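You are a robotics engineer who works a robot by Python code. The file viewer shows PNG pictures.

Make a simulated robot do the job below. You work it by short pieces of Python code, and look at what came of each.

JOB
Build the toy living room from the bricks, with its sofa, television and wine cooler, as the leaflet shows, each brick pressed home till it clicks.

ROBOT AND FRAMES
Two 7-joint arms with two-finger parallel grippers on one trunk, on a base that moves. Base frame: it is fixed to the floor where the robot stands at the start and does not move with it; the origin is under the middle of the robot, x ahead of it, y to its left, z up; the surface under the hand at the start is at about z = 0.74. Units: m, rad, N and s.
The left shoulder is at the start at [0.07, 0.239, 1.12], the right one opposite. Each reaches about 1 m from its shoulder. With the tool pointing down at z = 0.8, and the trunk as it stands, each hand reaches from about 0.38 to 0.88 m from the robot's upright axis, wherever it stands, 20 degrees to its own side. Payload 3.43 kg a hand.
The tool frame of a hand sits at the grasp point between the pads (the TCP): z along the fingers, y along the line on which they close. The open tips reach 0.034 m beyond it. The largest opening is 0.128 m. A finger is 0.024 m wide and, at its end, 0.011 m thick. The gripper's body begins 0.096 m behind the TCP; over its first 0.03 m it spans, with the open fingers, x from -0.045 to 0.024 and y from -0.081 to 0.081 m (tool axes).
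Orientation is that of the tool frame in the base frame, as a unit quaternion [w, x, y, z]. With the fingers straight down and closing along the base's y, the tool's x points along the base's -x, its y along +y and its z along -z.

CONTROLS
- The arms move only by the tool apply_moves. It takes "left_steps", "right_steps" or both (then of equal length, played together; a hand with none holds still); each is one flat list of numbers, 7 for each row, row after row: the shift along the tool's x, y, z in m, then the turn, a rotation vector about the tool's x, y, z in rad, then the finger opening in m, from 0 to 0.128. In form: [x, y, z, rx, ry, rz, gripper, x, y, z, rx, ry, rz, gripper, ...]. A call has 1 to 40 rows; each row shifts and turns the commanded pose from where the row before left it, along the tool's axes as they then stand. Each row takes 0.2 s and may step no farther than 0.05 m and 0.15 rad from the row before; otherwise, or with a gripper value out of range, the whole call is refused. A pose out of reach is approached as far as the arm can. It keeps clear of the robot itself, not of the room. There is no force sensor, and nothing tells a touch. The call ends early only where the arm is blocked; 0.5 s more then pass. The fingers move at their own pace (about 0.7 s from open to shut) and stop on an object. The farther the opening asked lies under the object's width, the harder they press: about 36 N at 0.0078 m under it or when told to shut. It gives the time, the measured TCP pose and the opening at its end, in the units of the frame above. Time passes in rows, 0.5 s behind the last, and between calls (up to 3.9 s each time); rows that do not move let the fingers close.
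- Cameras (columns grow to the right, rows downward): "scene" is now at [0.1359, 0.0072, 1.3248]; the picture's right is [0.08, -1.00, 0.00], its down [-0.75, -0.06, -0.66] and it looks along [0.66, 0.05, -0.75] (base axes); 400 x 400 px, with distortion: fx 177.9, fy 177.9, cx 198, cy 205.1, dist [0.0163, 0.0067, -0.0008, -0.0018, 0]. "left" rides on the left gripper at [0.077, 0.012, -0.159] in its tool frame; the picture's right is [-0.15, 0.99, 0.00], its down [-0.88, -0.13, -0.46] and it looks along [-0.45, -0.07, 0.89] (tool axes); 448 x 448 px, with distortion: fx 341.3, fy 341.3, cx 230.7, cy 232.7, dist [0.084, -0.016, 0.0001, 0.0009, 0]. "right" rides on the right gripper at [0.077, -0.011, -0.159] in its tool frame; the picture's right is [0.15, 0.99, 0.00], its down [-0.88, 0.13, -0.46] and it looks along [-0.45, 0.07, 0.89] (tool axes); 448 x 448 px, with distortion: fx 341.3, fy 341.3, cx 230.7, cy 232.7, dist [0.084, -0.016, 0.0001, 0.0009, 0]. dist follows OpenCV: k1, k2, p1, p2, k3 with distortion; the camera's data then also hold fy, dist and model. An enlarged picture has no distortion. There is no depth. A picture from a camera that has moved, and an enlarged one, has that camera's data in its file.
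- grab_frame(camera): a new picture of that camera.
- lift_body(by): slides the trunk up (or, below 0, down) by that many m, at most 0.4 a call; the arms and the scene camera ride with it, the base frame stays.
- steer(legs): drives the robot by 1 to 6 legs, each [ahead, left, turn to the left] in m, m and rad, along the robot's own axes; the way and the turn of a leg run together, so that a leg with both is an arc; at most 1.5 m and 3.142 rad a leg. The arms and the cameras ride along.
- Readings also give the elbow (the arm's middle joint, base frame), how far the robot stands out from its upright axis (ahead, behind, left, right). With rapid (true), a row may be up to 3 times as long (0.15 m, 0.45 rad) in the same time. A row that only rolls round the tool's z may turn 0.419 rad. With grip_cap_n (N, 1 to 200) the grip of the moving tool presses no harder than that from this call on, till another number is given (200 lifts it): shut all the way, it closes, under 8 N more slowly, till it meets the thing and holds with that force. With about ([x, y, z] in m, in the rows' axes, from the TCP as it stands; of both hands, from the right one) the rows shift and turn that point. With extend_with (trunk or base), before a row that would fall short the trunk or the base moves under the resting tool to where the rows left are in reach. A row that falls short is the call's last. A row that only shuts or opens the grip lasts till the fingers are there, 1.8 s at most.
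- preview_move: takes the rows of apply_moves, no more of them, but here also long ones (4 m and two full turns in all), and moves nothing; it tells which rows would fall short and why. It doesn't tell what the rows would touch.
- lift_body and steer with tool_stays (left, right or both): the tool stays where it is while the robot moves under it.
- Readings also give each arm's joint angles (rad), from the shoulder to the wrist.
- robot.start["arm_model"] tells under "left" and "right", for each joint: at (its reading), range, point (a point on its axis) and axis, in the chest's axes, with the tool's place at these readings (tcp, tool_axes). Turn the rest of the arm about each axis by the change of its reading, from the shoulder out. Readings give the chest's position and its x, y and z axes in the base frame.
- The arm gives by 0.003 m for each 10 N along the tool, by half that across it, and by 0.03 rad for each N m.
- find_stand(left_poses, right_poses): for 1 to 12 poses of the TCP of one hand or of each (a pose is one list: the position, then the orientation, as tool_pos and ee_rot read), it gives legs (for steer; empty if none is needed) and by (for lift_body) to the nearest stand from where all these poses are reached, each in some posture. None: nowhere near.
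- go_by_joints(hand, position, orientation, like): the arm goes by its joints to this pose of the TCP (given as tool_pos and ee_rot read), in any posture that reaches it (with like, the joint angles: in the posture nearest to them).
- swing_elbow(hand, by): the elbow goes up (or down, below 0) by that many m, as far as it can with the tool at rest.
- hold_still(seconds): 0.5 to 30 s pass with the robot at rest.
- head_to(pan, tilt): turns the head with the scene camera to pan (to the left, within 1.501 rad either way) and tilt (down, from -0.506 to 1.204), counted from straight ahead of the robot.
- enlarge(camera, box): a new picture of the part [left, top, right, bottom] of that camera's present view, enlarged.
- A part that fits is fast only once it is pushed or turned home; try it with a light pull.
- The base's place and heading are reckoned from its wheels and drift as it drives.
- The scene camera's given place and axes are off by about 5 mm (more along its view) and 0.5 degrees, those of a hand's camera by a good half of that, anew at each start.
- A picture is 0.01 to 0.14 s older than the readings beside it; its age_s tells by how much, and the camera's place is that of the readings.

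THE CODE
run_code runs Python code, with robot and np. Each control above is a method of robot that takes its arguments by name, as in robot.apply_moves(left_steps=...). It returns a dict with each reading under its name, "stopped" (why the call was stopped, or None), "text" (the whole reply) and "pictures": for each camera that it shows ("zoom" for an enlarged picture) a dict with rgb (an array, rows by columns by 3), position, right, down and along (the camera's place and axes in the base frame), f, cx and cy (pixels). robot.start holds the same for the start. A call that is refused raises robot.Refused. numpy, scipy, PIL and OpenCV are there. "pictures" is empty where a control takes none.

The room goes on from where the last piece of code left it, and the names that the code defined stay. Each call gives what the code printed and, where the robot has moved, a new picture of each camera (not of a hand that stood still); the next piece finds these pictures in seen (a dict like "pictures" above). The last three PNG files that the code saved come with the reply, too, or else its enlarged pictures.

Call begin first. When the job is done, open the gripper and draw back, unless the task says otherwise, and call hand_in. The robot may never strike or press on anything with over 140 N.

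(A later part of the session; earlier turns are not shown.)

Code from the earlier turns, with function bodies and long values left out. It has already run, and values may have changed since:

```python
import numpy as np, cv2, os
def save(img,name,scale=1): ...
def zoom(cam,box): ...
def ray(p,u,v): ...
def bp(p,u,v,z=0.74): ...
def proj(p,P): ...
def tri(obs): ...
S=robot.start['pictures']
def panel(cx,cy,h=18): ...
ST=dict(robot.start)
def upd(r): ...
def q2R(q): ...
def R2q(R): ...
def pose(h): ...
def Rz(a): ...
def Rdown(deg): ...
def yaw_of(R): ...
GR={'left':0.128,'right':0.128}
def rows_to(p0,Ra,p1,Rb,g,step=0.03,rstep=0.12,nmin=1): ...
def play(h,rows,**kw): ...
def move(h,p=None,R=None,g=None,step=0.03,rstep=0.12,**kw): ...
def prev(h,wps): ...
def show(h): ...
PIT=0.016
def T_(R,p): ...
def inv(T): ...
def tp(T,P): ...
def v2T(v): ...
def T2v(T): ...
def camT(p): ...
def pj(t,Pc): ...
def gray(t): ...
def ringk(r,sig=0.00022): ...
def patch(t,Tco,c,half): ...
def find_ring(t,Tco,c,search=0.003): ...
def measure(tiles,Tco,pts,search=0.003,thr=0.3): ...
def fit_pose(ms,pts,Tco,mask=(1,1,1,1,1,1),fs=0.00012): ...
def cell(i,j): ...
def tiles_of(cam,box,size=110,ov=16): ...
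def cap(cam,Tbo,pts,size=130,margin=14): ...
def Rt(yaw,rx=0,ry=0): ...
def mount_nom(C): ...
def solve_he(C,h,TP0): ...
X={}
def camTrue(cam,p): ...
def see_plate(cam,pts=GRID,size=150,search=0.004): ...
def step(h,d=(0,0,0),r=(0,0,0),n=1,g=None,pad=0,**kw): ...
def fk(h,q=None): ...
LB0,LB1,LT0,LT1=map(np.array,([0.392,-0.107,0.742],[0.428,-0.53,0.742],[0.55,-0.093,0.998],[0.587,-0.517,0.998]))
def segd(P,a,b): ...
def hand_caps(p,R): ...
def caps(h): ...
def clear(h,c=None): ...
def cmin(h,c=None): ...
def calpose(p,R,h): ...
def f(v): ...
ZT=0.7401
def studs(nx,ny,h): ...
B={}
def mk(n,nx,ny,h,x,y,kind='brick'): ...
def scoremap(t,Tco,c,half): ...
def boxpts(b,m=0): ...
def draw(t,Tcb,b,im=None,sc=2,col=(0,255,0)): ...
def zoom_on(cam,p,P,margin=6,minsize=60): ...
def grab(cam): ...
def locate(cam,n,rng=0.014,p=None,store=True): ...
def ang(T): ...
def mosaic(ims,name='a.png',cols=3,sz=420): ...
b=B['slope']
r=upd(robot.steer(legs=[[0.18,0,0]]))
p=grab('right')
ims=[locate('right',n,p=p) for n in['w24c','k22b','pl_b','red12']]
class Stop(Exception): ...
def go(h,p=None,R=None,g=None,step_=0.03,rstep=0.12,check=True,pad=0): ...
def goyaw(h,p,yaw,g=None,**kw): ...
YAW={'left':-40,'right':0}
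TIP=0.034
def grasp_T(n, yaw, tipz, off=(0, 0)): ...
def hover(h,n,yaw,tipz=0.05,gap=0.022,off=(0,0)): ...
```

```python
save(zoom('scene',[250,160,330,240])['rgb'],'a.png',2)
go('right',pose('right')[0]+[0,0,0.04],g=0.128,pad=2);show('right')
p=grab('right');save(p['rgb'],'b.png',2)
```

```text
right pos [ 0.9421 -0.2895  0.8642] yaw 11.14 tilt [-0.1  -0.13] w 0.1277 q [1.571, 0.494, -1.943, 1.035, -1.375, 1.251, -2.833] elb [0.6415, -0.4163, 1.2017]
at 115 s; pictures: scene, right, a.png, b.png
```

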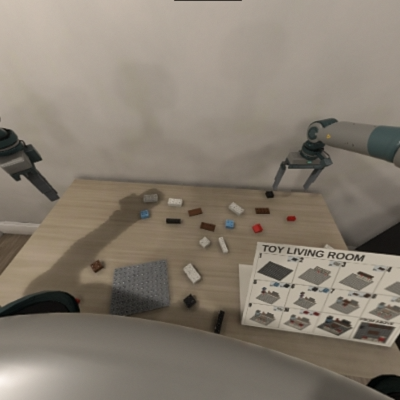

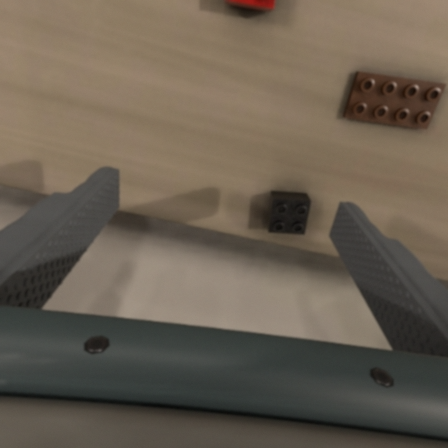

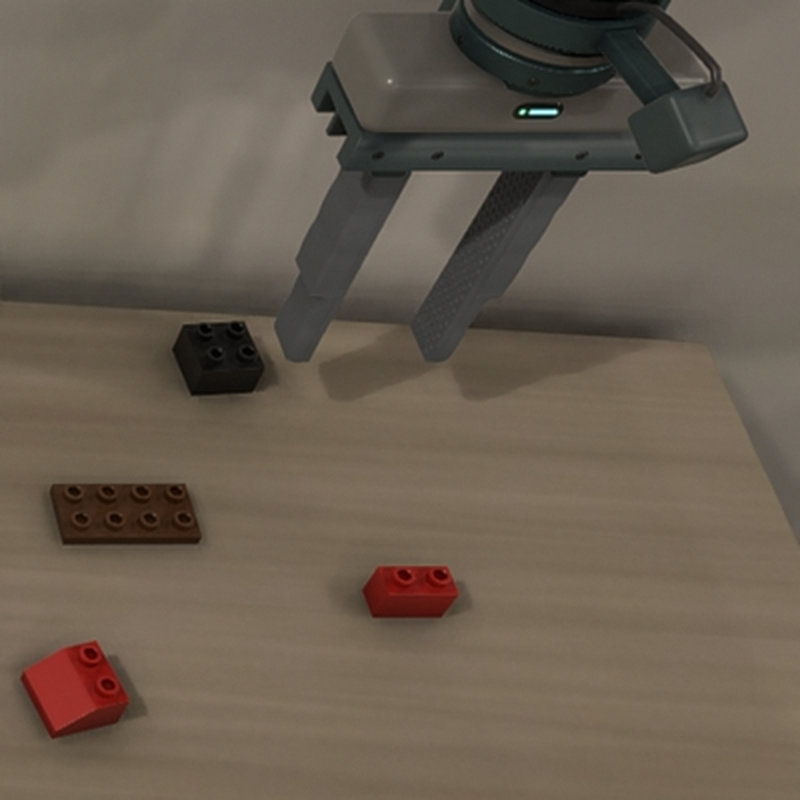

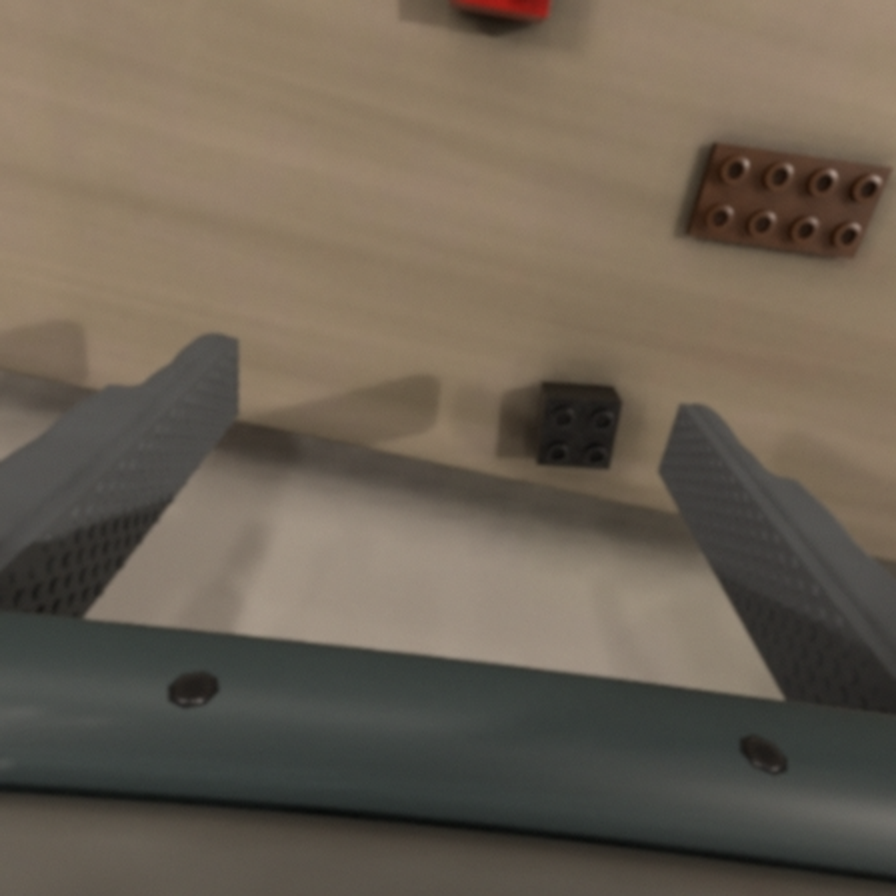

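```python
p=grab('right');c=bp(p,289,215,0.755);print(c,'edge',bp(p,290,246),bp(p,200,225))
B['k22b']['T']=T_(Rz(np.radians(-72)),[c[0],c[1],ZT]);B['k22b']['known']=False
ims=[locate('right','k22b')]
upd(robot.hold_still(seconds=1.0))
ims.append(locate('right','k22b'));ims.append(locate('right','pl_b'));mosaic(ims)
```

```text
[ 0.9653 -0.2272  0.755 ] edge [ 0.9998 -0.2083  0.74  ] [ 1.0073 -0.2952  0.74  ]
k22b xy [ 0.9639 -0.2275] ang -74.1 score 0.84 n 4 res 0.01
k22b xy [ 0.9638 -0.2274] ang -74.1 score 0.84 n 4 res 0.03
pl_b xy [ 0.8576 -0.1909] ang -78.6 score 0.88 n 8 res 0.03
at 116 s; pictures: scene, a.png
```

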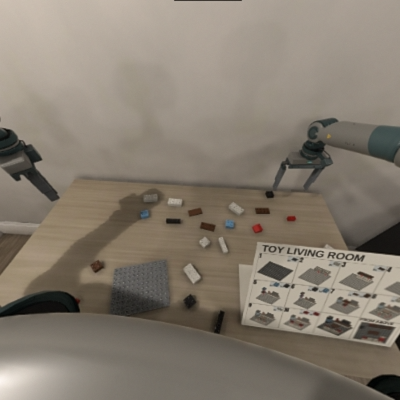

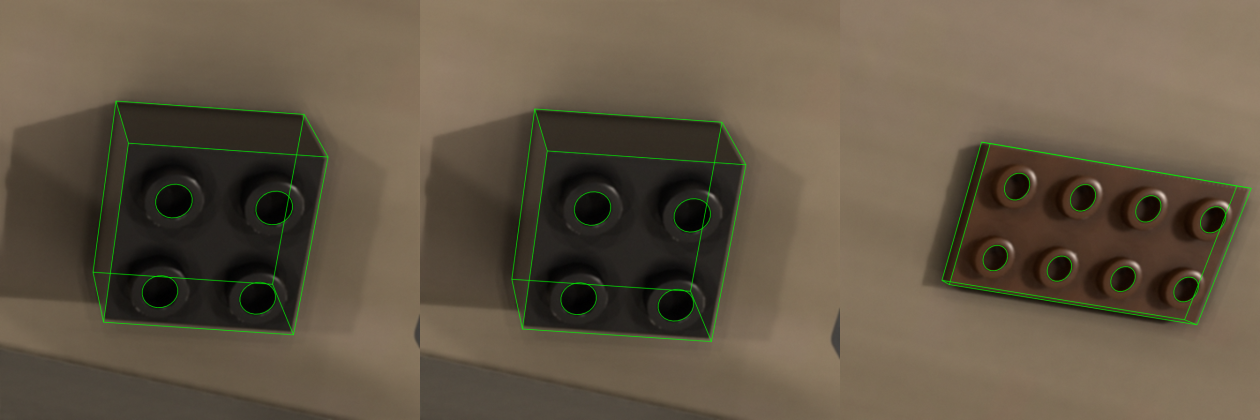

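```python
r=upd(robot.head_to(pan=0.7,tilt=0.8));ps=grab('scene');z=zoom('scene',[60,150,220,310]);save(ps['rgb'],'a.png',2);save(z['rgb'],'b.png',2)
```

```text
at 117 s; pictures: scene, a.png, b.png
```

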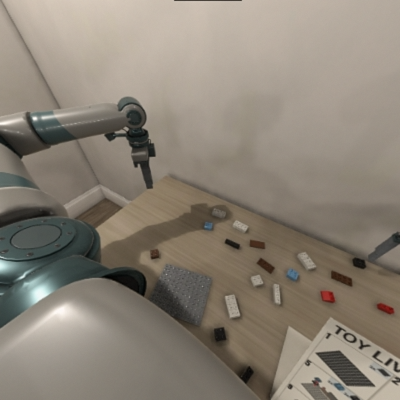

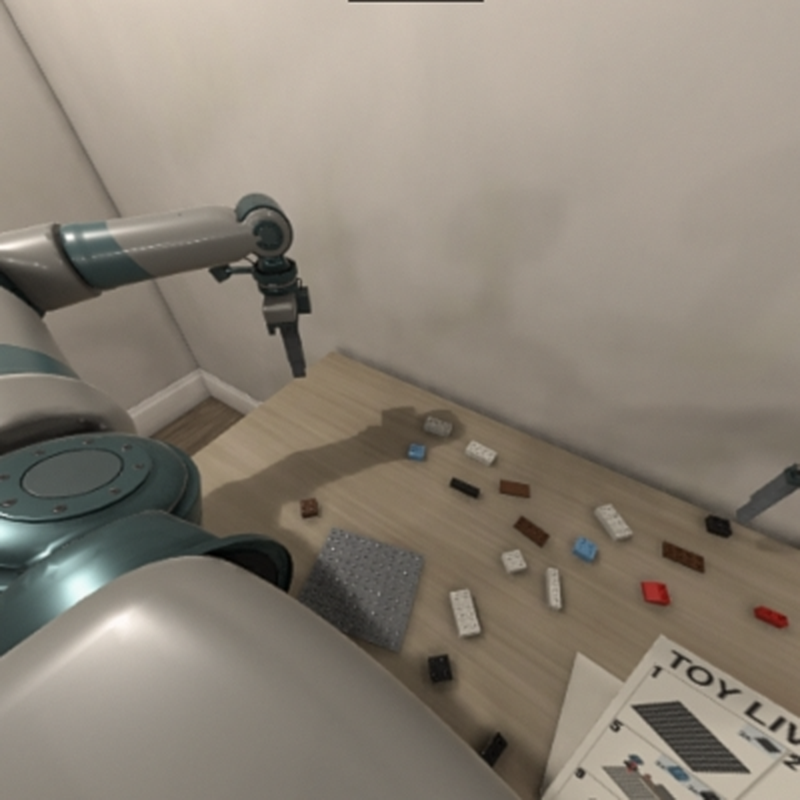

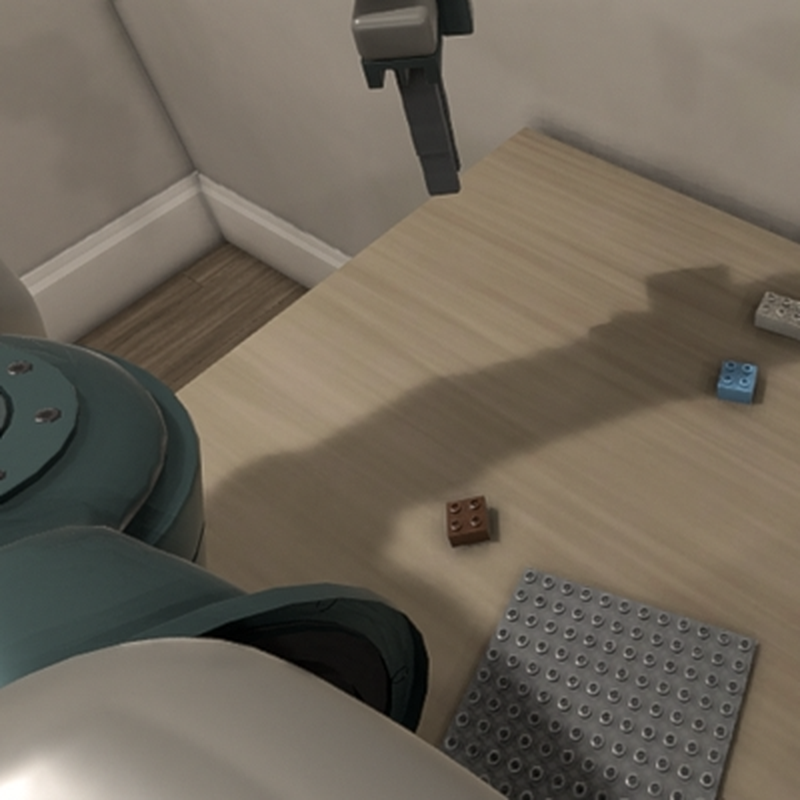

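```python
w1=bp(z,226/2,241/2,0);w2=bp(z,308/2,288/2,0);e1=bp(z,528/2,128/2);e2=bp(z,798/2,244/2);e3=np.array([0.9998,-0.2083,.74])
print(w1,w2,e1,e2)
d=(e1-e3)/np.linalg.norm(e1-e3);nw=np.array([d[1],-d[0],0]);print(d,nw,[(x-e3)@nw for x in(w1,w2,e1,e2)])
# vertical room corner
c1=bp(z,198/2,172/2,0);print(ray(z,198/2,172/2),ray(z,112/2,0))
for h in(0.1,0.15,0.2): q=bp(z,198/2,172/2,h);print(h,q,(q-e3)@nw)
```

```text
[0.7668 1.8254 0.    ] [0.8015 1.5506 0.    ] [0.8815 0.7994 0.74  ] [0.9254 0.4147 0.74  ]
[-0.1166  0.9932  0.    ] [0.9932 0.1166 0.    ] [np.float64(0.0057575650379963275), np.float64(0.00810590385006859), np.float64(-7.100421700733704e-18), np.float64(-0.0012264639137403905)]
[[ 0.217   0.8024 -0.5559]] [[ 0.2388  0.8806 -0.4092]]
0.1 [0.8177 1.9638 0.1   ] 0.07238766071542495
0.15 [0.7982 1.8917 0.15  ] 0.044587163505302924
0.2 [0.7786 1.8195 0.2   ] 0.016786666295180483
at 117 s; pictures: none, as the robot has not moved
```

```python
upd(robot.head_to(pan=0.1,tilt=0.85))
E3=e3.copy();NW=nw.copy()
HP=np.array([[-0.072,.035,-.12],[-0.072,-.035,-.12],[-0.072,.035,-.2],[-0.072,-.035,-.2],[-.045,.087,-.096],[-.045,-.087,-.096],[.026,.087,-.096],[.026,-.087,-.096],[-.045,.087,-.15],[-.045,-.087,-.15],[.026,.087,-.15],[.026,-.087,-.15],[.11,.03,-.16],[.11,-.03,-.16],[.11,.03,-.19],[.11,-.03,-.19]])
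def wallclear(p,R):
    T=T_(R,p);return 0.018-max(((tp(T,HP)-E3)@NW).max(),(tp(T,np.array([0,0,-.236]))-E3)@NW+0.06)
_go=go
def go(h,p=None,R=None,g=None,**kw):
    p0,Ra=pose(h);w=wallclear(p0 if p is None else np.array(p),Ra if R is None else R)
    if w<0.008: raise Stop('wall %f'%w)
    return _go(h,p,R,g,**kw)
print('now',wallclear(*pose('right')))
def goyaw(h,p,yaw,g=None,tilt=0,**kw):
    p0,R=pose(h);y0=YAW[h];n=int(np.ceil(abs(yaw-y0)/150)) or 1
    for k in range(1,n+1): go(h,p0+(np.array(p)-p0)*k/n,Rt(y0+(yaw-y0)*k/n,0,tilt),g,**kw);YAW[h]=y0+(yaw-y0)*k/n
def grasp_T(n,yaw,tipz,off=(0,0),tilt=0):
    a=ang(B[n]['T']);k=np.round((yaw-a)/90)
    return T_(Rt(90*k,0,tilt),[off[0],off[1],tipz])@T_(np.eye(3),[0,0,-TIP]),a+90*k,(B[n]['ny'] if k%2==0 else B[n]['nx'])*PIT
def hover(h,n,yaw,tipz=0.045,gap=0.03,off=(0,0),tilt=0):
    G,yaw,w=grasp_T(n,yaw,tipz,off,tilt);T=B[n]['T']@G
    goyaw(h,T[:3,3],yaw,g=w+gap,tilt=tilt,pad=1)
_loc=locate
def locate(cam,n,rng=0.014,p=None,need=0.55):
    old=(B[n]['T'].copy(),B[n]['known']);im=_loc(cam,n,rng,p);ms=B[n]['last'][2]
    if len(ms)<len(B[n]['st']) or np.mean([m[2] for m in ms])<need:
        B[n]['T'],B[n]['known']=old;save(im,'fail.png');raise Stop('not found '+n)
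    return im
hover('right','k22b',16,tilt=-20);show('right');print(cmin('right'),wallclear(*pose('right')))
save(locate('right','k22b'),'a.png')
```

```text
now 0.010324827663204967
right pos [ 0.9551 -0.2285  0.8167] yaw 15.79 tilt [18.69  4.88] w 0.0615 q [1.511, 0.543, -1.986, 1.316, -1.73, 0.833, -2.529] elb [0.6323, -0.4371, 1.1845]
('upper', np.float64(0.121)) 0.03239166784452489
k22b xy [ 0.9656 -0.2275] ang -74.1 score 0.86 n 4 res 0.13
at 120 s; pictures: scene, right, a.png
```

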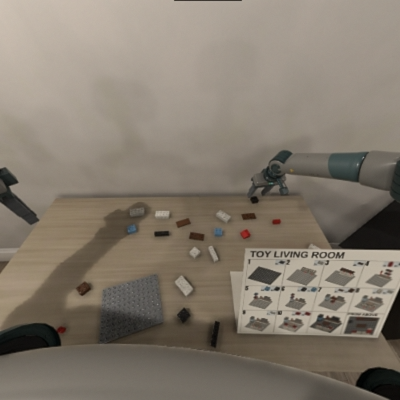

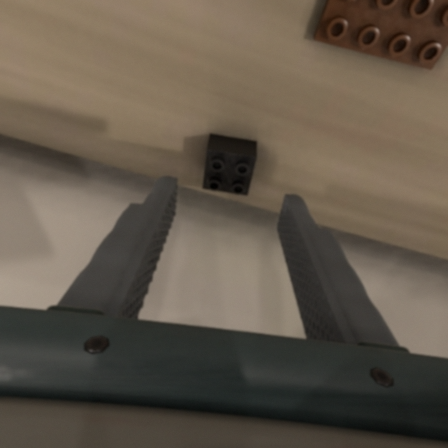

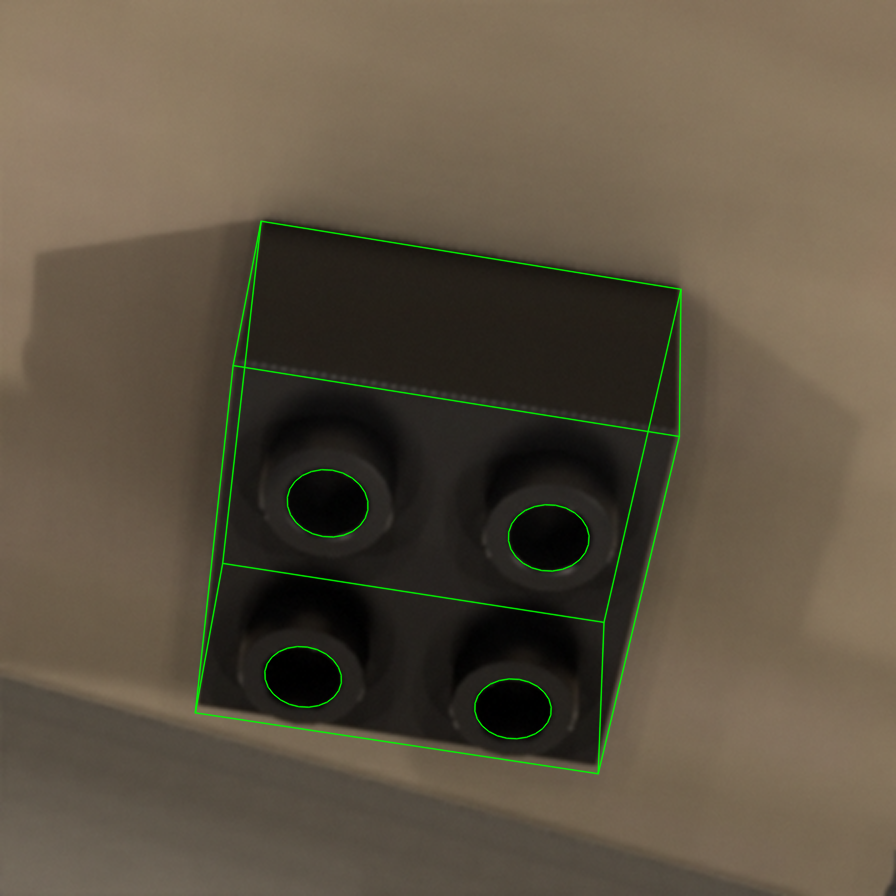

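```python
def rel(h,D,g=None,step_=0.015,rstep=0.1,pad=0,**kw):
    if g is not None: GR[h]=g
    r=play(h,rows_to(np.zeros(3),np.eye(3),D[:3,3],D[:3,:3],GR[h],step_,rstep)+[[0]*6+[GR[h]]]*pad,**kw)
    return r
def tool_in_brick(h,n): return inv(B[n]['last'][1])@inv(X[h])
def up(h,dz,step_=0.02,**kw):
    R=pose(h)[1];return rel(h,T_(np.eye(3),R.T@np.array([0,0,dz])),step_=step_,**kw)
HELD={}
def descend(h,n,yaw,tipz,off=(0,0),tilt=0):
    G,_,w=grasp_T(n,yaw,tipz,off,tilt)
    rel(h,inv(tool_in_brick(h,n))@G,pad=1)
    im=locate(h,n,rng=0.005);cur=tool_in_brick(h,n);e=T2v(inv(G)@cur);print(' grasp err mm',(e[:3]*1e3).round(1),'deg',np.degrees(e[3:]).round(2),cmin(h))
    HELD[h]=dict(n=n,T=inv(cur),w=w)   # brick in tool frame
    return im
def close(h,**kw):
    step(h,g=0.0,**kw);w=ST[h+'_gripper_width'];print(' width',w)
    if not(HELD[h]['w']-0.005<w<HELD[h]['w']+0.002): raise Stop('bad grip')
def inhand(h,mask=(1,1,1,0,0,1),search=0.003):
    H=HELD[h];b=B[H['n']];p=grab(h);Tc=camT(p);T=inv(X[h])@H['T']
    t=zoom_on(h,p,tp(Tc@T,boxpts(b)),8)
    ms=measure([t],T,b['st'],search,0.4)
    if len(ms)<1: return draw(t,T,b),None
    if len(ms)==1: mask=(1,1,0,0,0,0)
    T2,res=fit_pose(ms,b['st'],T,mask);e=T2v(inv(T)@T2)
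    print(' in hand shift mm',(e[:3]*1e3).round(2),'deg',np.degrees(e[3:]).round(2),'n',len(ms),'res %.2f'%(res.max()*1e3),'centre in tool',((X[h]@T2)[:3,3]*1e3).round(2))
    H['T']=X[h]@T2;H['ms']=ms
    return draw(t,T2,b),ms
i1=descend('right','k22b',16,0.009,tilt=-20);close('right');up('right',0.05);i2,_=inhand('right');mosaic([i1,i2],cols=2,sz=600)
```

```text
k22b xy [ 0.965  -0.2274] ang -73.9 score 0.75 n 4 res 0.03
 grasp err mm [-0.4 -0.4 -0.6] deg [ 0.09 -0.26  0.1 ] ('upper', np.float64(0.099))
 width 0.0305
 in hand shift mm [0.15 0.04 1.3 ] deg [ 0.   -0.   -0.03] n 4 res 0.04 centre in tool [ 3.19  0.34 41.79]
at 124 s; pictures: scene, right, a.png
```

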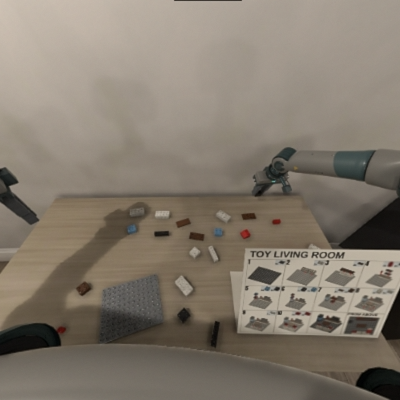

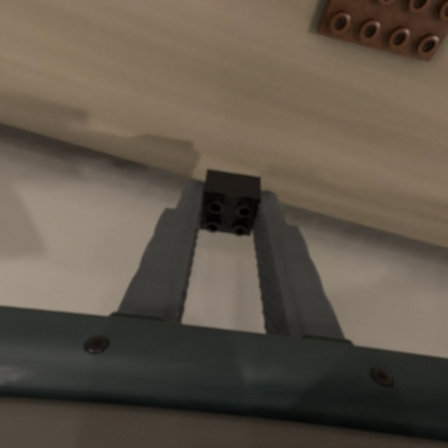

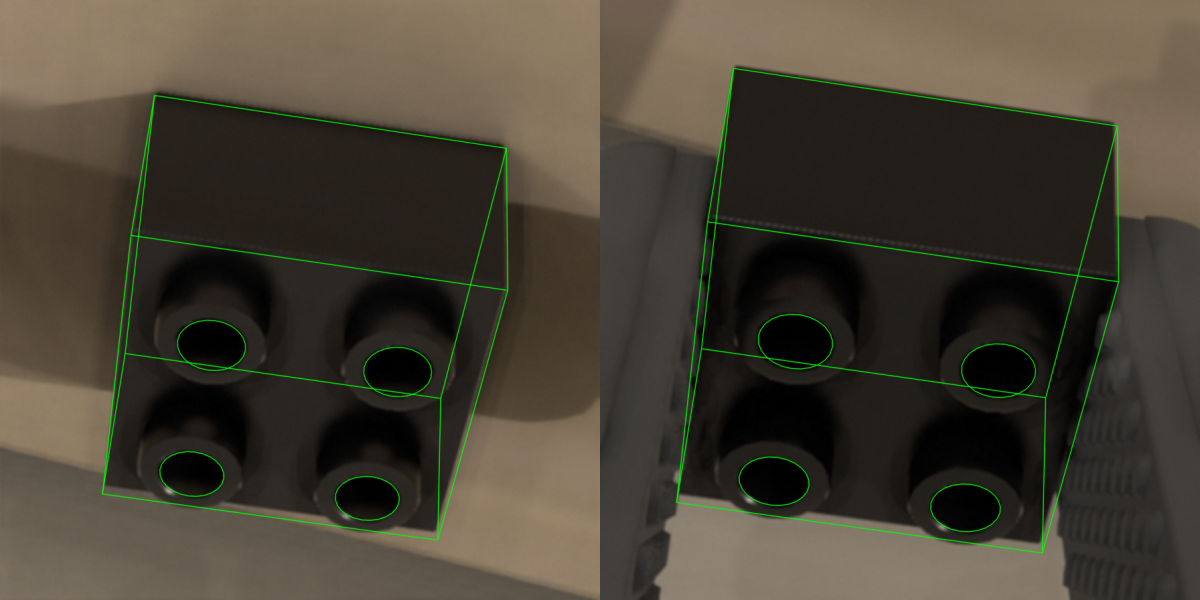

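```python
def put(h,xy,a,tilt=0,gap=0.016):
    H=HELD[h];n=H['n'];Tb=T_(Rz(np.radians(a)),[xy[0],xy[1],ZT]);Tt=Tb@inv(H['T'])
    y=yaw_of(Tt[:3,:3]);y+=360*np.round((YAW[h]-y)/360)
    goyaw(h,Tt[:3,3]+[0,0,0.06],y,tilt=tilt)
    go(h,Tt[:3,3]+[0,0,0.012],Tt[:3,:3],step_=0.02,pad=1)
    cur=camTrue(h,grab(h))@inv(X[h]);e=Tt[:3,3]-cur[:3,3]
    rel(h,T_(np.eye(3),cur[:3,:3].T@(e+[0,0,-0.0008])),step_=0.005,pad=1)
    step(h,g=H['w']+gap,pad=1);B[n]['T']=Tb;B[n]['known']=True;HELD[h]=None
    up(h,0.045,pad=1)
    return locate(h,n)
def a_for(h,yaw): return ang(T_(Rt(yaw),[0,0,0])@HELD[h]['T']) if abs(HELD[h]['T'][2,2]+1)<0.01 else yaw+ang(T_(Rt(0,0,-20),[0,0,0])@HELD[h]['T'])
goyaw('left',[0.6,0.63,1.02],-40)
goyaw('right',[0.86,-0.1,0.92],16,tilt=-20);print(cmin('right'))
goyaw('right',[0.72,0.12,0.92],25,tilt=-20);print(cmin('right'));show('right')
goyaw('right',[0.63,0.28,0.9],35,tilt=-20);print(cmin('right'));show('right')
save(put('right',(0.625,0.33),a_for('right',35),tilt=-20),'a.png');print(cmin('right'))
```

```text
('cam', np.float64(0.149))
('cam', np.float64(0.143))
right pos [0.7216 0.1234 0.9206] yaw 25.13 tilt [17.77  8.47] w 0.0305 q [1.674, 0.049, -1.895, 1.859, -1.934, 1.18, -1.66] elb [0.6795, -0.2328, 1.2563]
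('upper', np.float64(0.156))
right pos [0.6277 0.2805 0.8984] yaw 34.59 tilt [15.96 11.  ] w 0.0305 q [1.607, -0.316, -1.868, 1.651, -1.927, 1.204, -1.67] elb [0.6481, -0.0776, 1.2249]
k22b xy [0.626  0.3303] ang -54.7 score 0.85 n 4 res 0.10
('upper', np.float64(0.076))
at 137 s; pictures: scene, right, left, a.png
```

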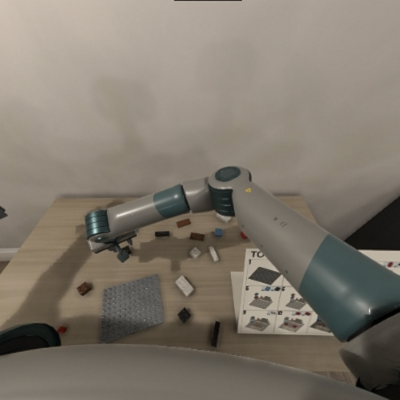

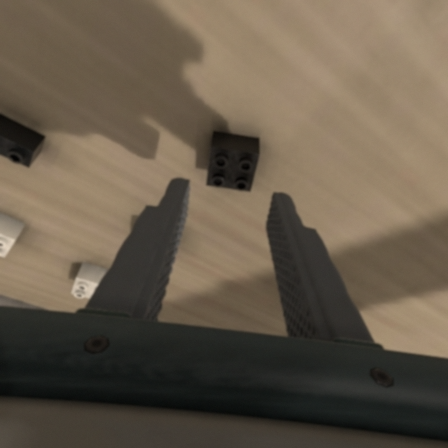

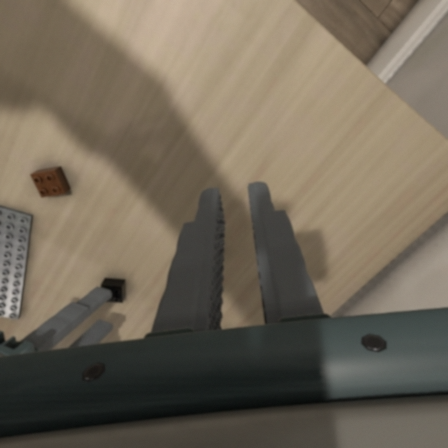

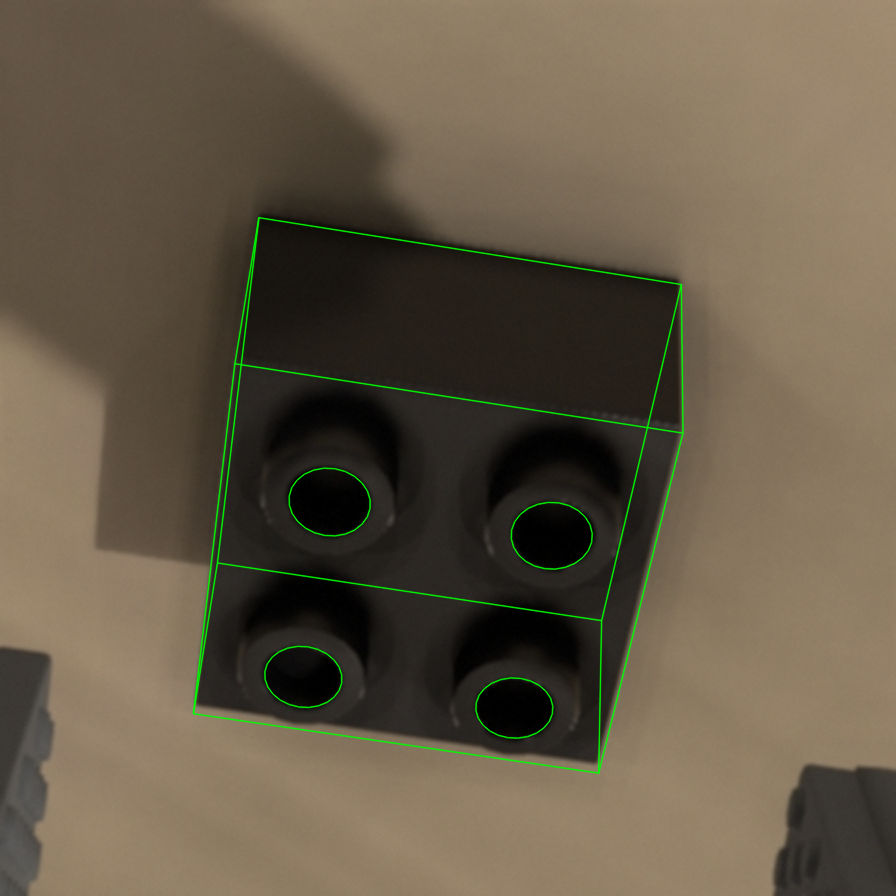

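```python
def edge_meas(t,Tcb,segs,search=0.0015,nper=10):
    if 'f3' not in t: t['f3']=cv2.GaussianBlur(np.log(t['rgb'].astype(np.float32)+12),(0,0),1.0)
    I=t['f3'];H,W=I.shape[:2];out=[]
    for si,(a,b) in enumerate(segs):
        a=np.array(a,float);b=np.array(b,float);ua,ub=pj(t,tp(Tcb,np.array([a,b])));L=np.linalg.norm(ub-ua)
        if L<4: continue
        d=(ub-ua)/L;nn=np.array([-d[1],d[0]])
        for s in (np.arange(nper)+.5)/nper:
            P=a+(b-a)*s;Pc=tp(Tcb,P);u=pj(t,Pc);k=max(3,int(search*t['f']/Pc[2]))
            ss=np.arange(-k-1,k+1.01,0.5);al=np.linspace(-1,1,5)*min(6,L/nper/2)
            U=(u+ss[None,:,None]*nn+al[:,None,None]*d).astype(np.float32)
            if U[...,0].min()<1 or U[...,1].min()<1 or U[...,0].max()>W-2 or U[...,1].max()>H-2: continue
            pr=cv2.remap(I,U[...,0],U[...,1],cv2.INTER_LINEAR).mean(0)
            g=np.linalg.norm(pr[4:]-pr[:-4],axis=1);i=g.argmax()
            if i==0 or i==len(g)-1 or g[i]<0.03: continue
            den=g[i-1]-2*g[i]+g[i+1];o=ss[2+i]+(0.25*(g[i-1]-g[i+1])/den if den<0 else 0)
            out.append((si,P,u+o*nn,nn,g[i],o*Pc[2]/t['f']))
    return out
def box_segs(b,Tcb,inset=0.002,which='tb'):
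    P=boxpts(b,-0.0001);c=inv(Tcb)[:3,3];S=[]
    N=[(0,-1,0),(1,0,0),(0,1,0),(-1,0,0)]
    for k in range(4):
        a,bb=P[k],P[(k+1)%4];d=(bb-a)/np.linalg.norm(bb-a)*inset;vis=(c-a)@np.array(N[k])>0
        if 't' in which: S.append((P[4+k]+d,P[4+(k+1)%4]-d,'t%d%s'%(k,'f' if vis else 's')))
        if vis and 'b' in which: S.append((a+d,bb-d,'b%d'%k))
    return S
def edge_report(n):
    t,T,ms,Tc=B[n]['last'];S=box_segs(B[n],T);em=edge_meas(t,T,[s[:2] for s in S],0.0009)
    c=inv(T)[:3,3]
    for k,s in enumerate(S):
        o=[e[5] for e in em if e[0]==k];mid=(s[0]+s[1])/2
        if len(o)>3:
            e=[e for e in em if e[0]==k][0];dz=(pj(t,tp(T,mid+[0,0,0.001]))-pj(t,tp(T,mid)))@e[3]*tp(T,mid)[2]/t['f']
            print('  ',s[2],'off %.2f sd %.2f mm; per mm of z %.2f'%(np.median(o)*1e3,np.std(o)*1e3,dz*1e3))
edge_report('k22b')
goyaw('right',[0.66,0.2,0.93],10);print(cmin('right'))
goyaw('right',[0.78,-0.05,0.93],-40);print(cmin('right'));show('right')
locate('right','w24c');edge_report('w24c')
hover('right','pl_b',-78);show('right');print(cmin('right'),wallclear(*pose('right')))
save(locate('right','pl_b'),'a.png');edge_report('pl_b')
t,T,ms,Tc=B['pl_b']['last'];T4,res=fit_pose(ms,B['pl_b']['st'],T,(1,1,1,0,0,1));print((Tc@T4)[:3,3],res*1e3)
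```

```text
t0f off 0.49 sd 0.03 mm; per mm of z -0.57
   b0 off 0.32 sd 0.01 mm; per mm of z -0.54
   t1s off -0.11 sd 0.04 mm; per mm of z 0.03
   t2s off -0.70 sd 0.07 mm; per mm of z 0.65
   t3s off -0.30 sd 0.02 mm; per mm of z 0.15
('upper', np.float64(0.121))
('upper', np.float64(0.118))
right pos [ 0.7812 -0.0507  0.93  ] yaw -40.13 tilt [0.04 0.11] w 0.0475 q [1.468, 0.377, -1.566, 1.686, -1.672, 1.546, -1.136] elb [0.6572, -0.3701, 1.1783]
w24c xy [ 0.8404 -0.0685] ang 54.6 score 0.78 n 8 res 0.10
   t0s off -0.30 sd 0.01 mm; per mm of z 0.42
   t1s off 0.21 sd 0.46 mm; per mm of z 0.17
   t2f off 0.23 sd 0.02 mm; per mm of z -0.35
   b2 off -0.01 sd 0.01 mm; per mm of z -0.33
   t3s off 0.01 sd 0.01 mm; per mm of z 0.03
right pos [ 0.8568 -0.1906  0.821 ] yaw -78.39 tilt [0.23 0.11] w 0.0616 q [1.312, 0.534, -1.576, 1.422, -1.777, 1.398, -0.873] elb [0.6228, -0.4354, 1.1236]
('upper', np.float64(0.061)) 0.06783804449404907
pl_b xy [ 0.8575 -0.1922] ang -78.6 score 0.86 n 8 res 0.06
   t0s off -0.31 sd 0.07 mm; per mm of z 0.02
   t1s off -0.45 sd 0.03 mm; per mm of z 0.43
   t3f off 0.14 sd 0.48 mm; per mm of z -0.21
   b3 off 0.07 sd 0.01 mm; per mm of z -0.20
[ 0.8574 -0.192   0.7406] [0.0077 0.0065 0.0044 0.0118 0.0031 0.0028 0.015  0.0148]
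at 143 s; pictures: scene, right, a.png
```

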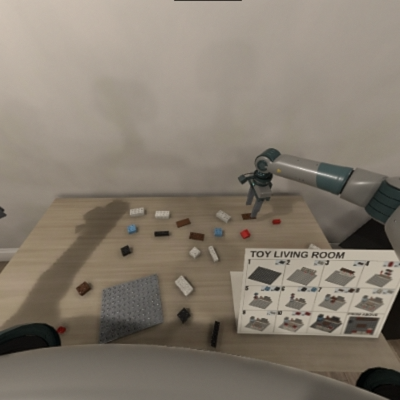

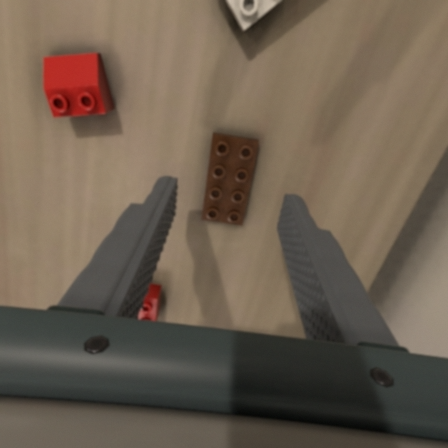

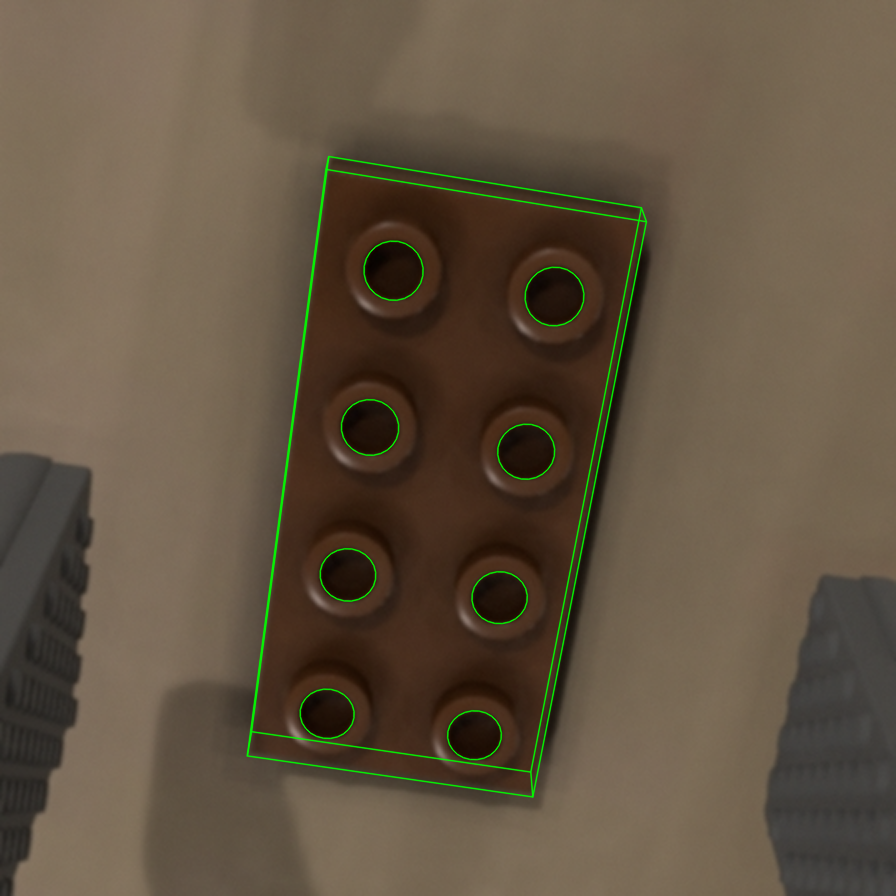

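```python
def zfit(n):
    t,T,ms,Tc=B[n]['last']
    if len(ms)>=4:
        T4,res=fit_pose(ms,B[n]['st'],T,(1,1,1,0,0,1));dz=(inv(T)@T4)[2,3]
        wgt=0.9 if len(ms)==8 or B[n]['nx']==4 else 0.5
        if abs(dz)<0.004:
            T=T@v2T(T2v(inv(T)@T4)*wgt);B[n]['last']=(t,T,ms,Tc)
        return dz
def descend(h,n,yaw,tipz,off=(0,0),tilt=0,tol=0.0012):
    G,_,w=grasp_T(n,yaw,tipz,off,tilt);zfit(n)
    G1=T_(np.eye(3),[0,0,0.004])@G
    rel(h,inv(tool_in_brick(h,n))@G1,pad=1)
    locate(h,n,rng=0.005);zfit(n)
    rel(h,inv(tool_in_brick(h,n))@G,pad=1)
    im=locate(h,n,rng=0.005);dz=zfit(n);cur=tool_in_brick(h,n);e=T2v(inv(G)@cur);print(' grasp err mm',(e[:3]*1e3).round(1),'deg',np.degrees(e[3:]).round(2),'dz',dz,cmin(h))
    HELD[h]=dict(n=n,T=inv(cur),w=w)
    return im
upd(robot.swing_elbow(hand='right',by=0.08));show('right');print(cmin('right'))
locate('right','pl_b')
i1=descend('right','pl_b',-78,0.0018);close('right');up('right',0.05);i2,_=inhand('right');mosaic([i1,i2],cols=2,sz=600)
```

```text
right pos [ 0.8566 -0.1907  0.8198] yaw -78.30 tilt [0.48 0.05] w 0.0616 q [1.55, 0.485, -2.005, 1.419, -1.525, 1.124, -0.85] elb [0.6407, -0.414, 1.201]
('upper', np.float64(0.137))
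pl_b xy [ 0.8571 -0.1921] ang -78.6 score 0.85 n 8 res 0.12
pl_b xy [ 0.8576 -0.1917] ang -78.6 score 0.80 n 8 res 0.11
pl_b xy [ 0.8578 -0.1914] ang -78.6 score 0.80 n 8 res 0.13
 grasp err mm [-0.7 -0.3 -0.5] deg [ 0.13 -0.11  0.16] dz 0.0008661779636000844 ('upper', np.float64(0.111))
 width 0.0306
 in hand shift mm [ 0.27 -0.19  1.28] deg [ 0.  0. -0.] n 8 res 0.09 centre in tool [ 0.5   0.14 35.02]
at 149 s; pictures: scene, right, a.png
```

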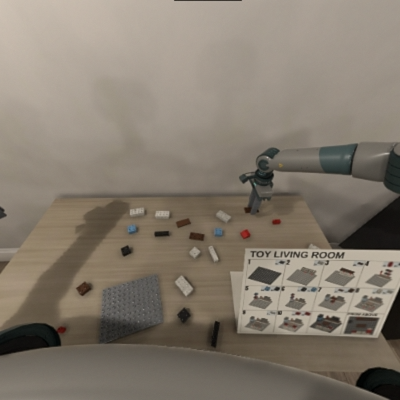

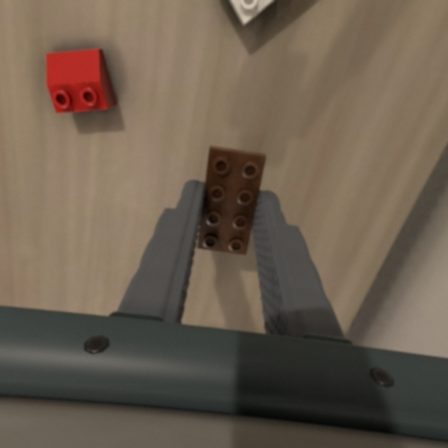

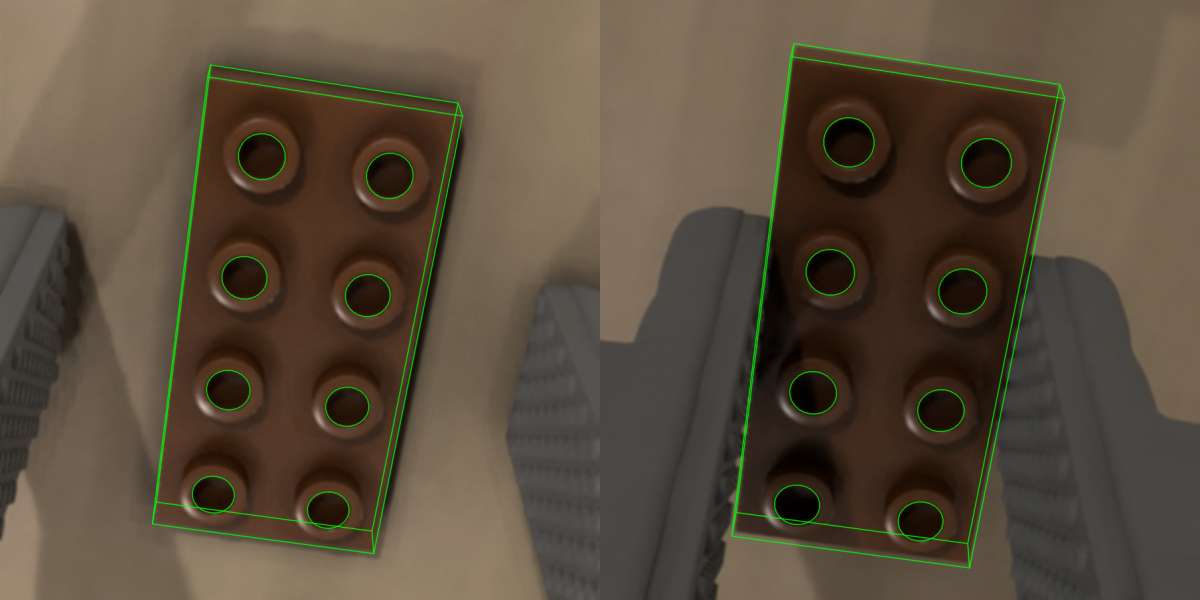

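```python
def a_for(h,yaw): return yaw+ang(T_(Rt(0),[0,0,0])@HELD[h]['T'])
def elbow_up(h,zmin=1.22):
    z=ST[h+'_elbow'][2]
    if z<zmin: upd(robot.swing_elbow(hand=h,by=float(zmin-z+0.03)))
goyaw('right',[0.78,-0.03,0.9],-40);elbow_up('right',1.25);print(cmin('right'))
goyaw('right',[0.65,0.2,0.88],0);elbow_up('right',1.22);print(cmin('right'))
i0=put('right',(0.625,0.235),a_for('right',0));print(cmin('right'))
goyaw('right',[0.66,0.18,0.93],0);goyaw('right',[0.8,-0.1,0.93],-50);elbow_up('right',1.27);print(cmin('right'))
goyaw('right',[0.832,-0.31,0.9],-78);print(cmin('right'))
hover('right','red12',-78);show('right');print(cmin('right'),wallclear(*pose('right')))
i1=locate('right','red12');mosaic([i0,i1],cols=2)
```

```text
('body', np.float64(0.141))
('upper', np.float64(0.16))
pl_b xy [0.6257 0.2332] ang 0.3 score 0.82 n 8 res 0.11
('upper', np.float64(0.115))
('body', np.float64(0.153))
('body', np.float64(0.139))
right pos [ 0.834  -0.3176  0.8191] yaw -78.55 tilt [-0.09  0.07] w 0.0457 q [1.655, 0.688, -2.185, 1.504, -1.454, 1.012, -1.012] elb [0.6017, -0.4967, 1.2328]
('fore', np.float64(0.138)) 0.10477780927050032
red12 xy [ 0.8324 -0.3153] ang -78.5 score 0.86 n 2 res 0.02
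at 168 s; pictures: scene, right, a.png
```

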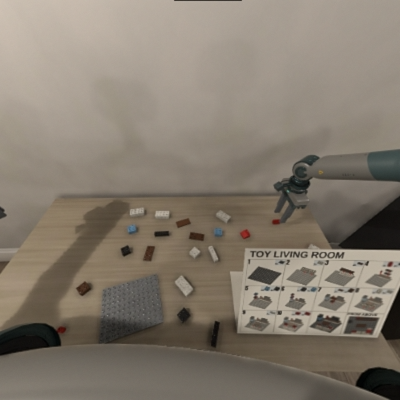

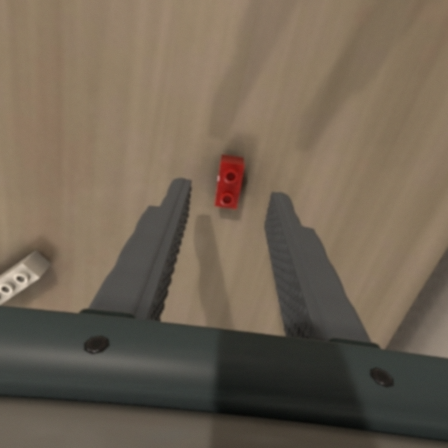

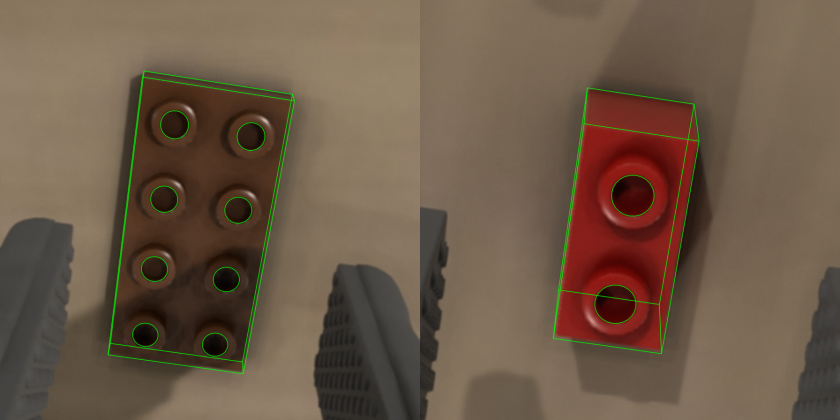

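```python
i1=descend('right','red12',-78,0.005);close('right');up('right',0.05);i2,_=inhand('right',(1,1,0,0,0,1))
goyaw('right',[0.82,-0.2,0.9],-60);goyaw('right',[0.72,0.08,0.88],0);elbow_up('right',1.25);print(cmin('right'))
i3=put('right',(0.69,0.128),a_for('right',0));print(cmin('right'))
goyaw('right',[0.72,0.08,0.93],0);goyaw('right',[0.8,-0.15,0.93],-60);elbow_up('right',1.3);print(cmin('right'))
goyaw('right',[0.79,-0.4,0.93],-125);show('right');print(clear('right'))
mosaic([i1,i2,i3])
print({k:round(float(v),3) for k,v in clear('right',hand_caps(np.array([0.70,-0.455,0.78]),Rt(-125))).items()})
```

```text
red12 xy [ 0.8317 -0.3156] ang -78.6 score 0.78 n 2 res 0.01
red12 xy [ 0.8317 -0.3155] ang -78.6 score 0.76 n 2 res 0.07
 grasp err mm [ 1.  -0.6 -1.2] deg [ 0.    0.09 -0.02] dz None ('fore', np.float64(0.111))
 width 0.0145
 in hand shift mm [-0.56 -0.33 -0.  ] deg [ 0.   -0.   -0.15] n 2 res 0.22 centre in tool [-0.53  0.31 40.24]
('body', np.float64(0.16))
red12 xy [0.6887 0.126 ] ang -0.2 score 0.84 n 2 res 0.05
('fore', np.float64(0.15))
('body', np.float64(0.139))
right pos [ 0.7906 -0.3981  0.9287] yaw -124.97 tilt [ 0.06 -0.36] w 0.0317 q [1.857, 0.93, -2.162, 1.681, -1.438, 1.201, -0.29] elb [0.5197, -0.5683, 1.2847]
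{'wrist': np.float64(0.167), 'body': np.float64(0.109), 'cam': np.float64(0.206), 'f1': np.float64(0.255), 'f2': np.float64(0.142), 'upper': np.float64(0.227), 'fore': np.float64(0.178)}
{'wrist': 0.063, 'body': 0.054, 'cam': 0.097, 'f1': 0.196, 'f2': 0.099}
at 188 s; pictures: scene, right, a.png
```

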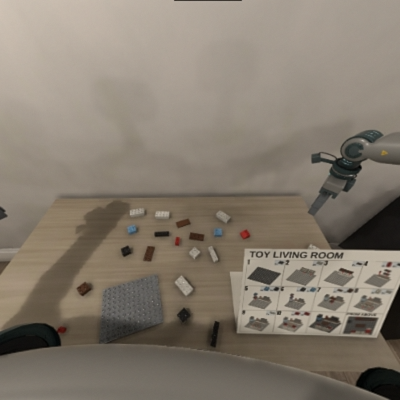

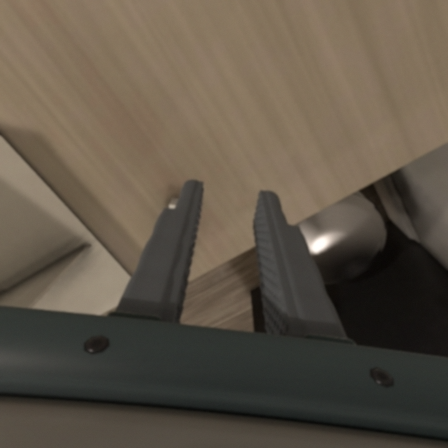

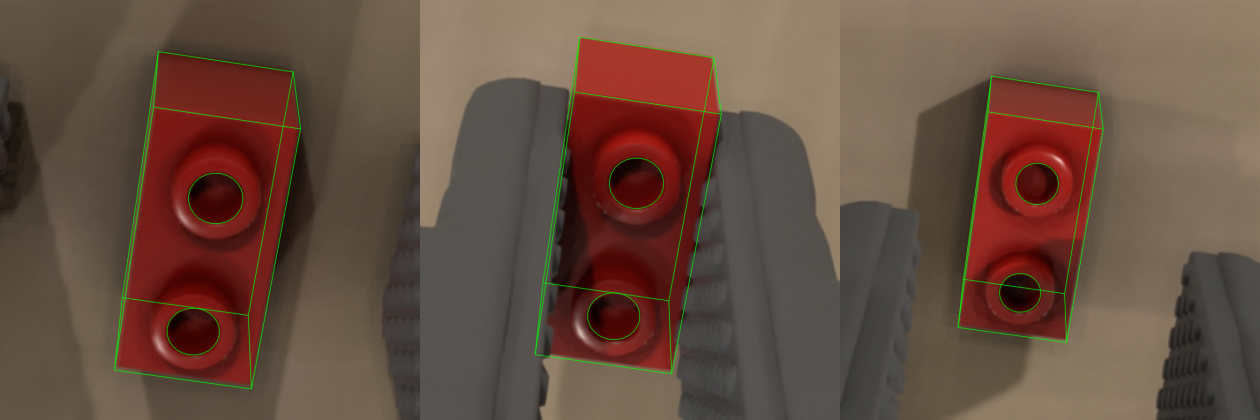

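```python
ps=grab('scene');z=zoom('scene',[235,215,400,380]);im=cv2.resize(z['rgb'],None,fx=2,fy=2)
for P in(LB0,LB1,LT0,LT1):
    u=proj(z,P)[0]*2;cv2.circle(im,(int(u[0]),int(u[1])),4,(255,0,0),1)
save(im,'a.png')
print(tri([(S['scene'],394.5,171),(ps,394.5,251)]))
B['w14b']['T'][:2,3]+=[-0.003,-0.0015]
hover('right','w14b',-125,tipz=0.11);show('right');print(clear('right'))
```

```text
(array([ 0.5731, -0.4782,  1.0096]), [array([-7.9,  0.6]), array([8.9, 1.4])])
Traceback (most recent call last):
  File "code30", line 21, in hover
    goyaw(h,T[:3,3],yaw,g=w+gap,tilt=tilt,pad=1)
    ~~~~~^^^^^^^^^^^^^^^^^^^^^^^^^^^^^^^^^^^^^^^
  File "code30", line 15, in goyaw
    for k in range(1,n+1): go(h,p0+(np.array(p)-p0)*k/n,Rt(y0+(yaw-y0)*k/n,0,tilt),g,**kw);YAW[h]=y0+(yaw-y0)*k/n
                           ~~^^^^^^^^^^^^^^^^^^^^^^^^^^^^^^^^^^^^^^^^^^^^^^^^^^^^^^^^^^^^^
  File "code30", line 11, in go
    return _go(h,p,R,g,**kw)
  File "code25", line 15, in go
    if d<0.01: raise Stop('hand near leaflet %s %f'%(k,d))
               ^^^^^^^^^^^^^^^^^^^^^^^^^^^^^^^^^^^^^^^^^^^
Stop: hand near leaflet body 0.006000
at 188 s; pictures: scene, a.png
```

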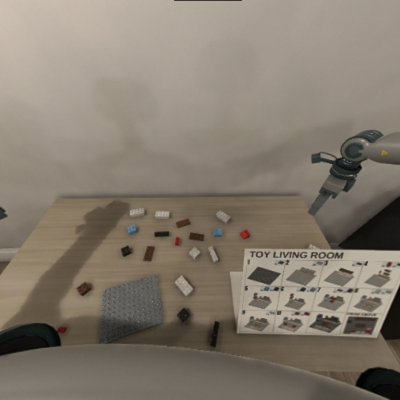

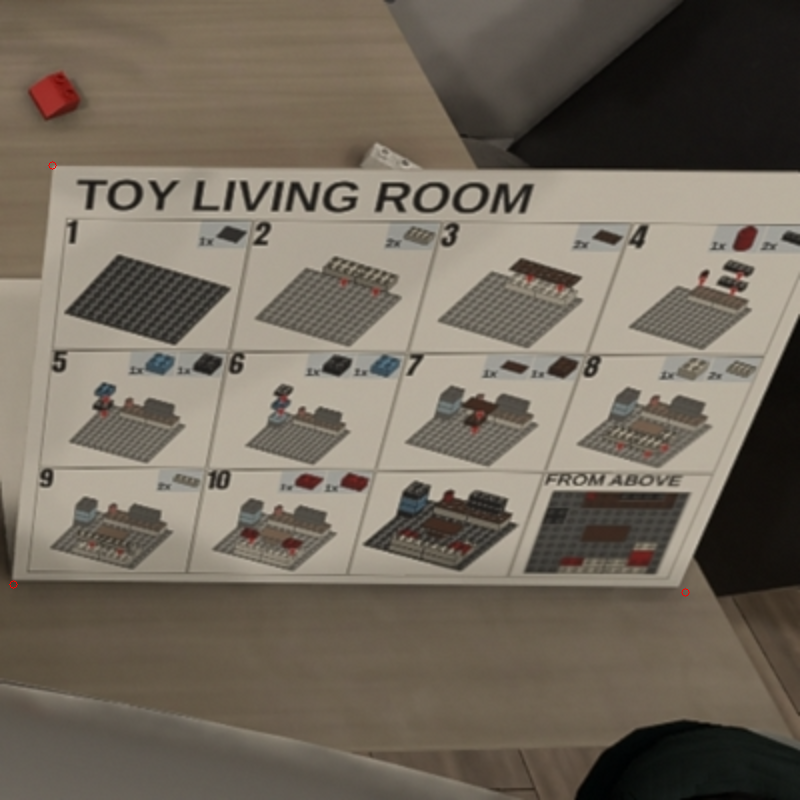

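```python
goyaw('right',[0.76,-0.44,0.9],-125,g=0.046);elbow_up('right',1.28);print(cmin('right'))
goyaw('right',[0.76,-0.44,0.81],-125);elbow_up('right',1.25);print(cmin('right'));show('right')
goyaw('right',[0.73,-0.448,0.81],-125);print(cmin('right'))
hover('right','w14b',-125,tipz=0.035);show('right');print({k:float(v) for k,v in clear('right').items()})
save(locate('right','w14b'),'a.png')
```

```text
('body', np.float64(0.07))
('body', np.float64(0.088))
right pos [ 0.7588 -0.4397  0.8116] yaw -124.97 tilt [-0.05  0.1 ] w 0.0457 q [1.831, 0.897, -2.496, 1.655, -1.433, 0.841, -0.337] elb [0.527, -0.5652, 1.2684]
('body', np.float64(0.067))
  near leaflet body 0.037
right pos [ 0.6985 -0.4545  0.8093] yaw -125.08 tilt [ 0.15 -0.05] w 0.0457 q [1.696, 1.117, -2.257, 1.822, -1.67, 1.0, -0.25] elb [0.4578, -0.6157, 1.2301]
{'wrist': 0.061, 'body': 0.037, 'cam': 0.088, 'f1': 0.18, 'f2': 0.082, 'upper': 0.213, 'fore': 0.047}
w14b xy [ 0.6982 -0.4538] ang 55.3 score 0.86 n 4 res 0.22
at 196 s; pictures: scene, right, a.png
```

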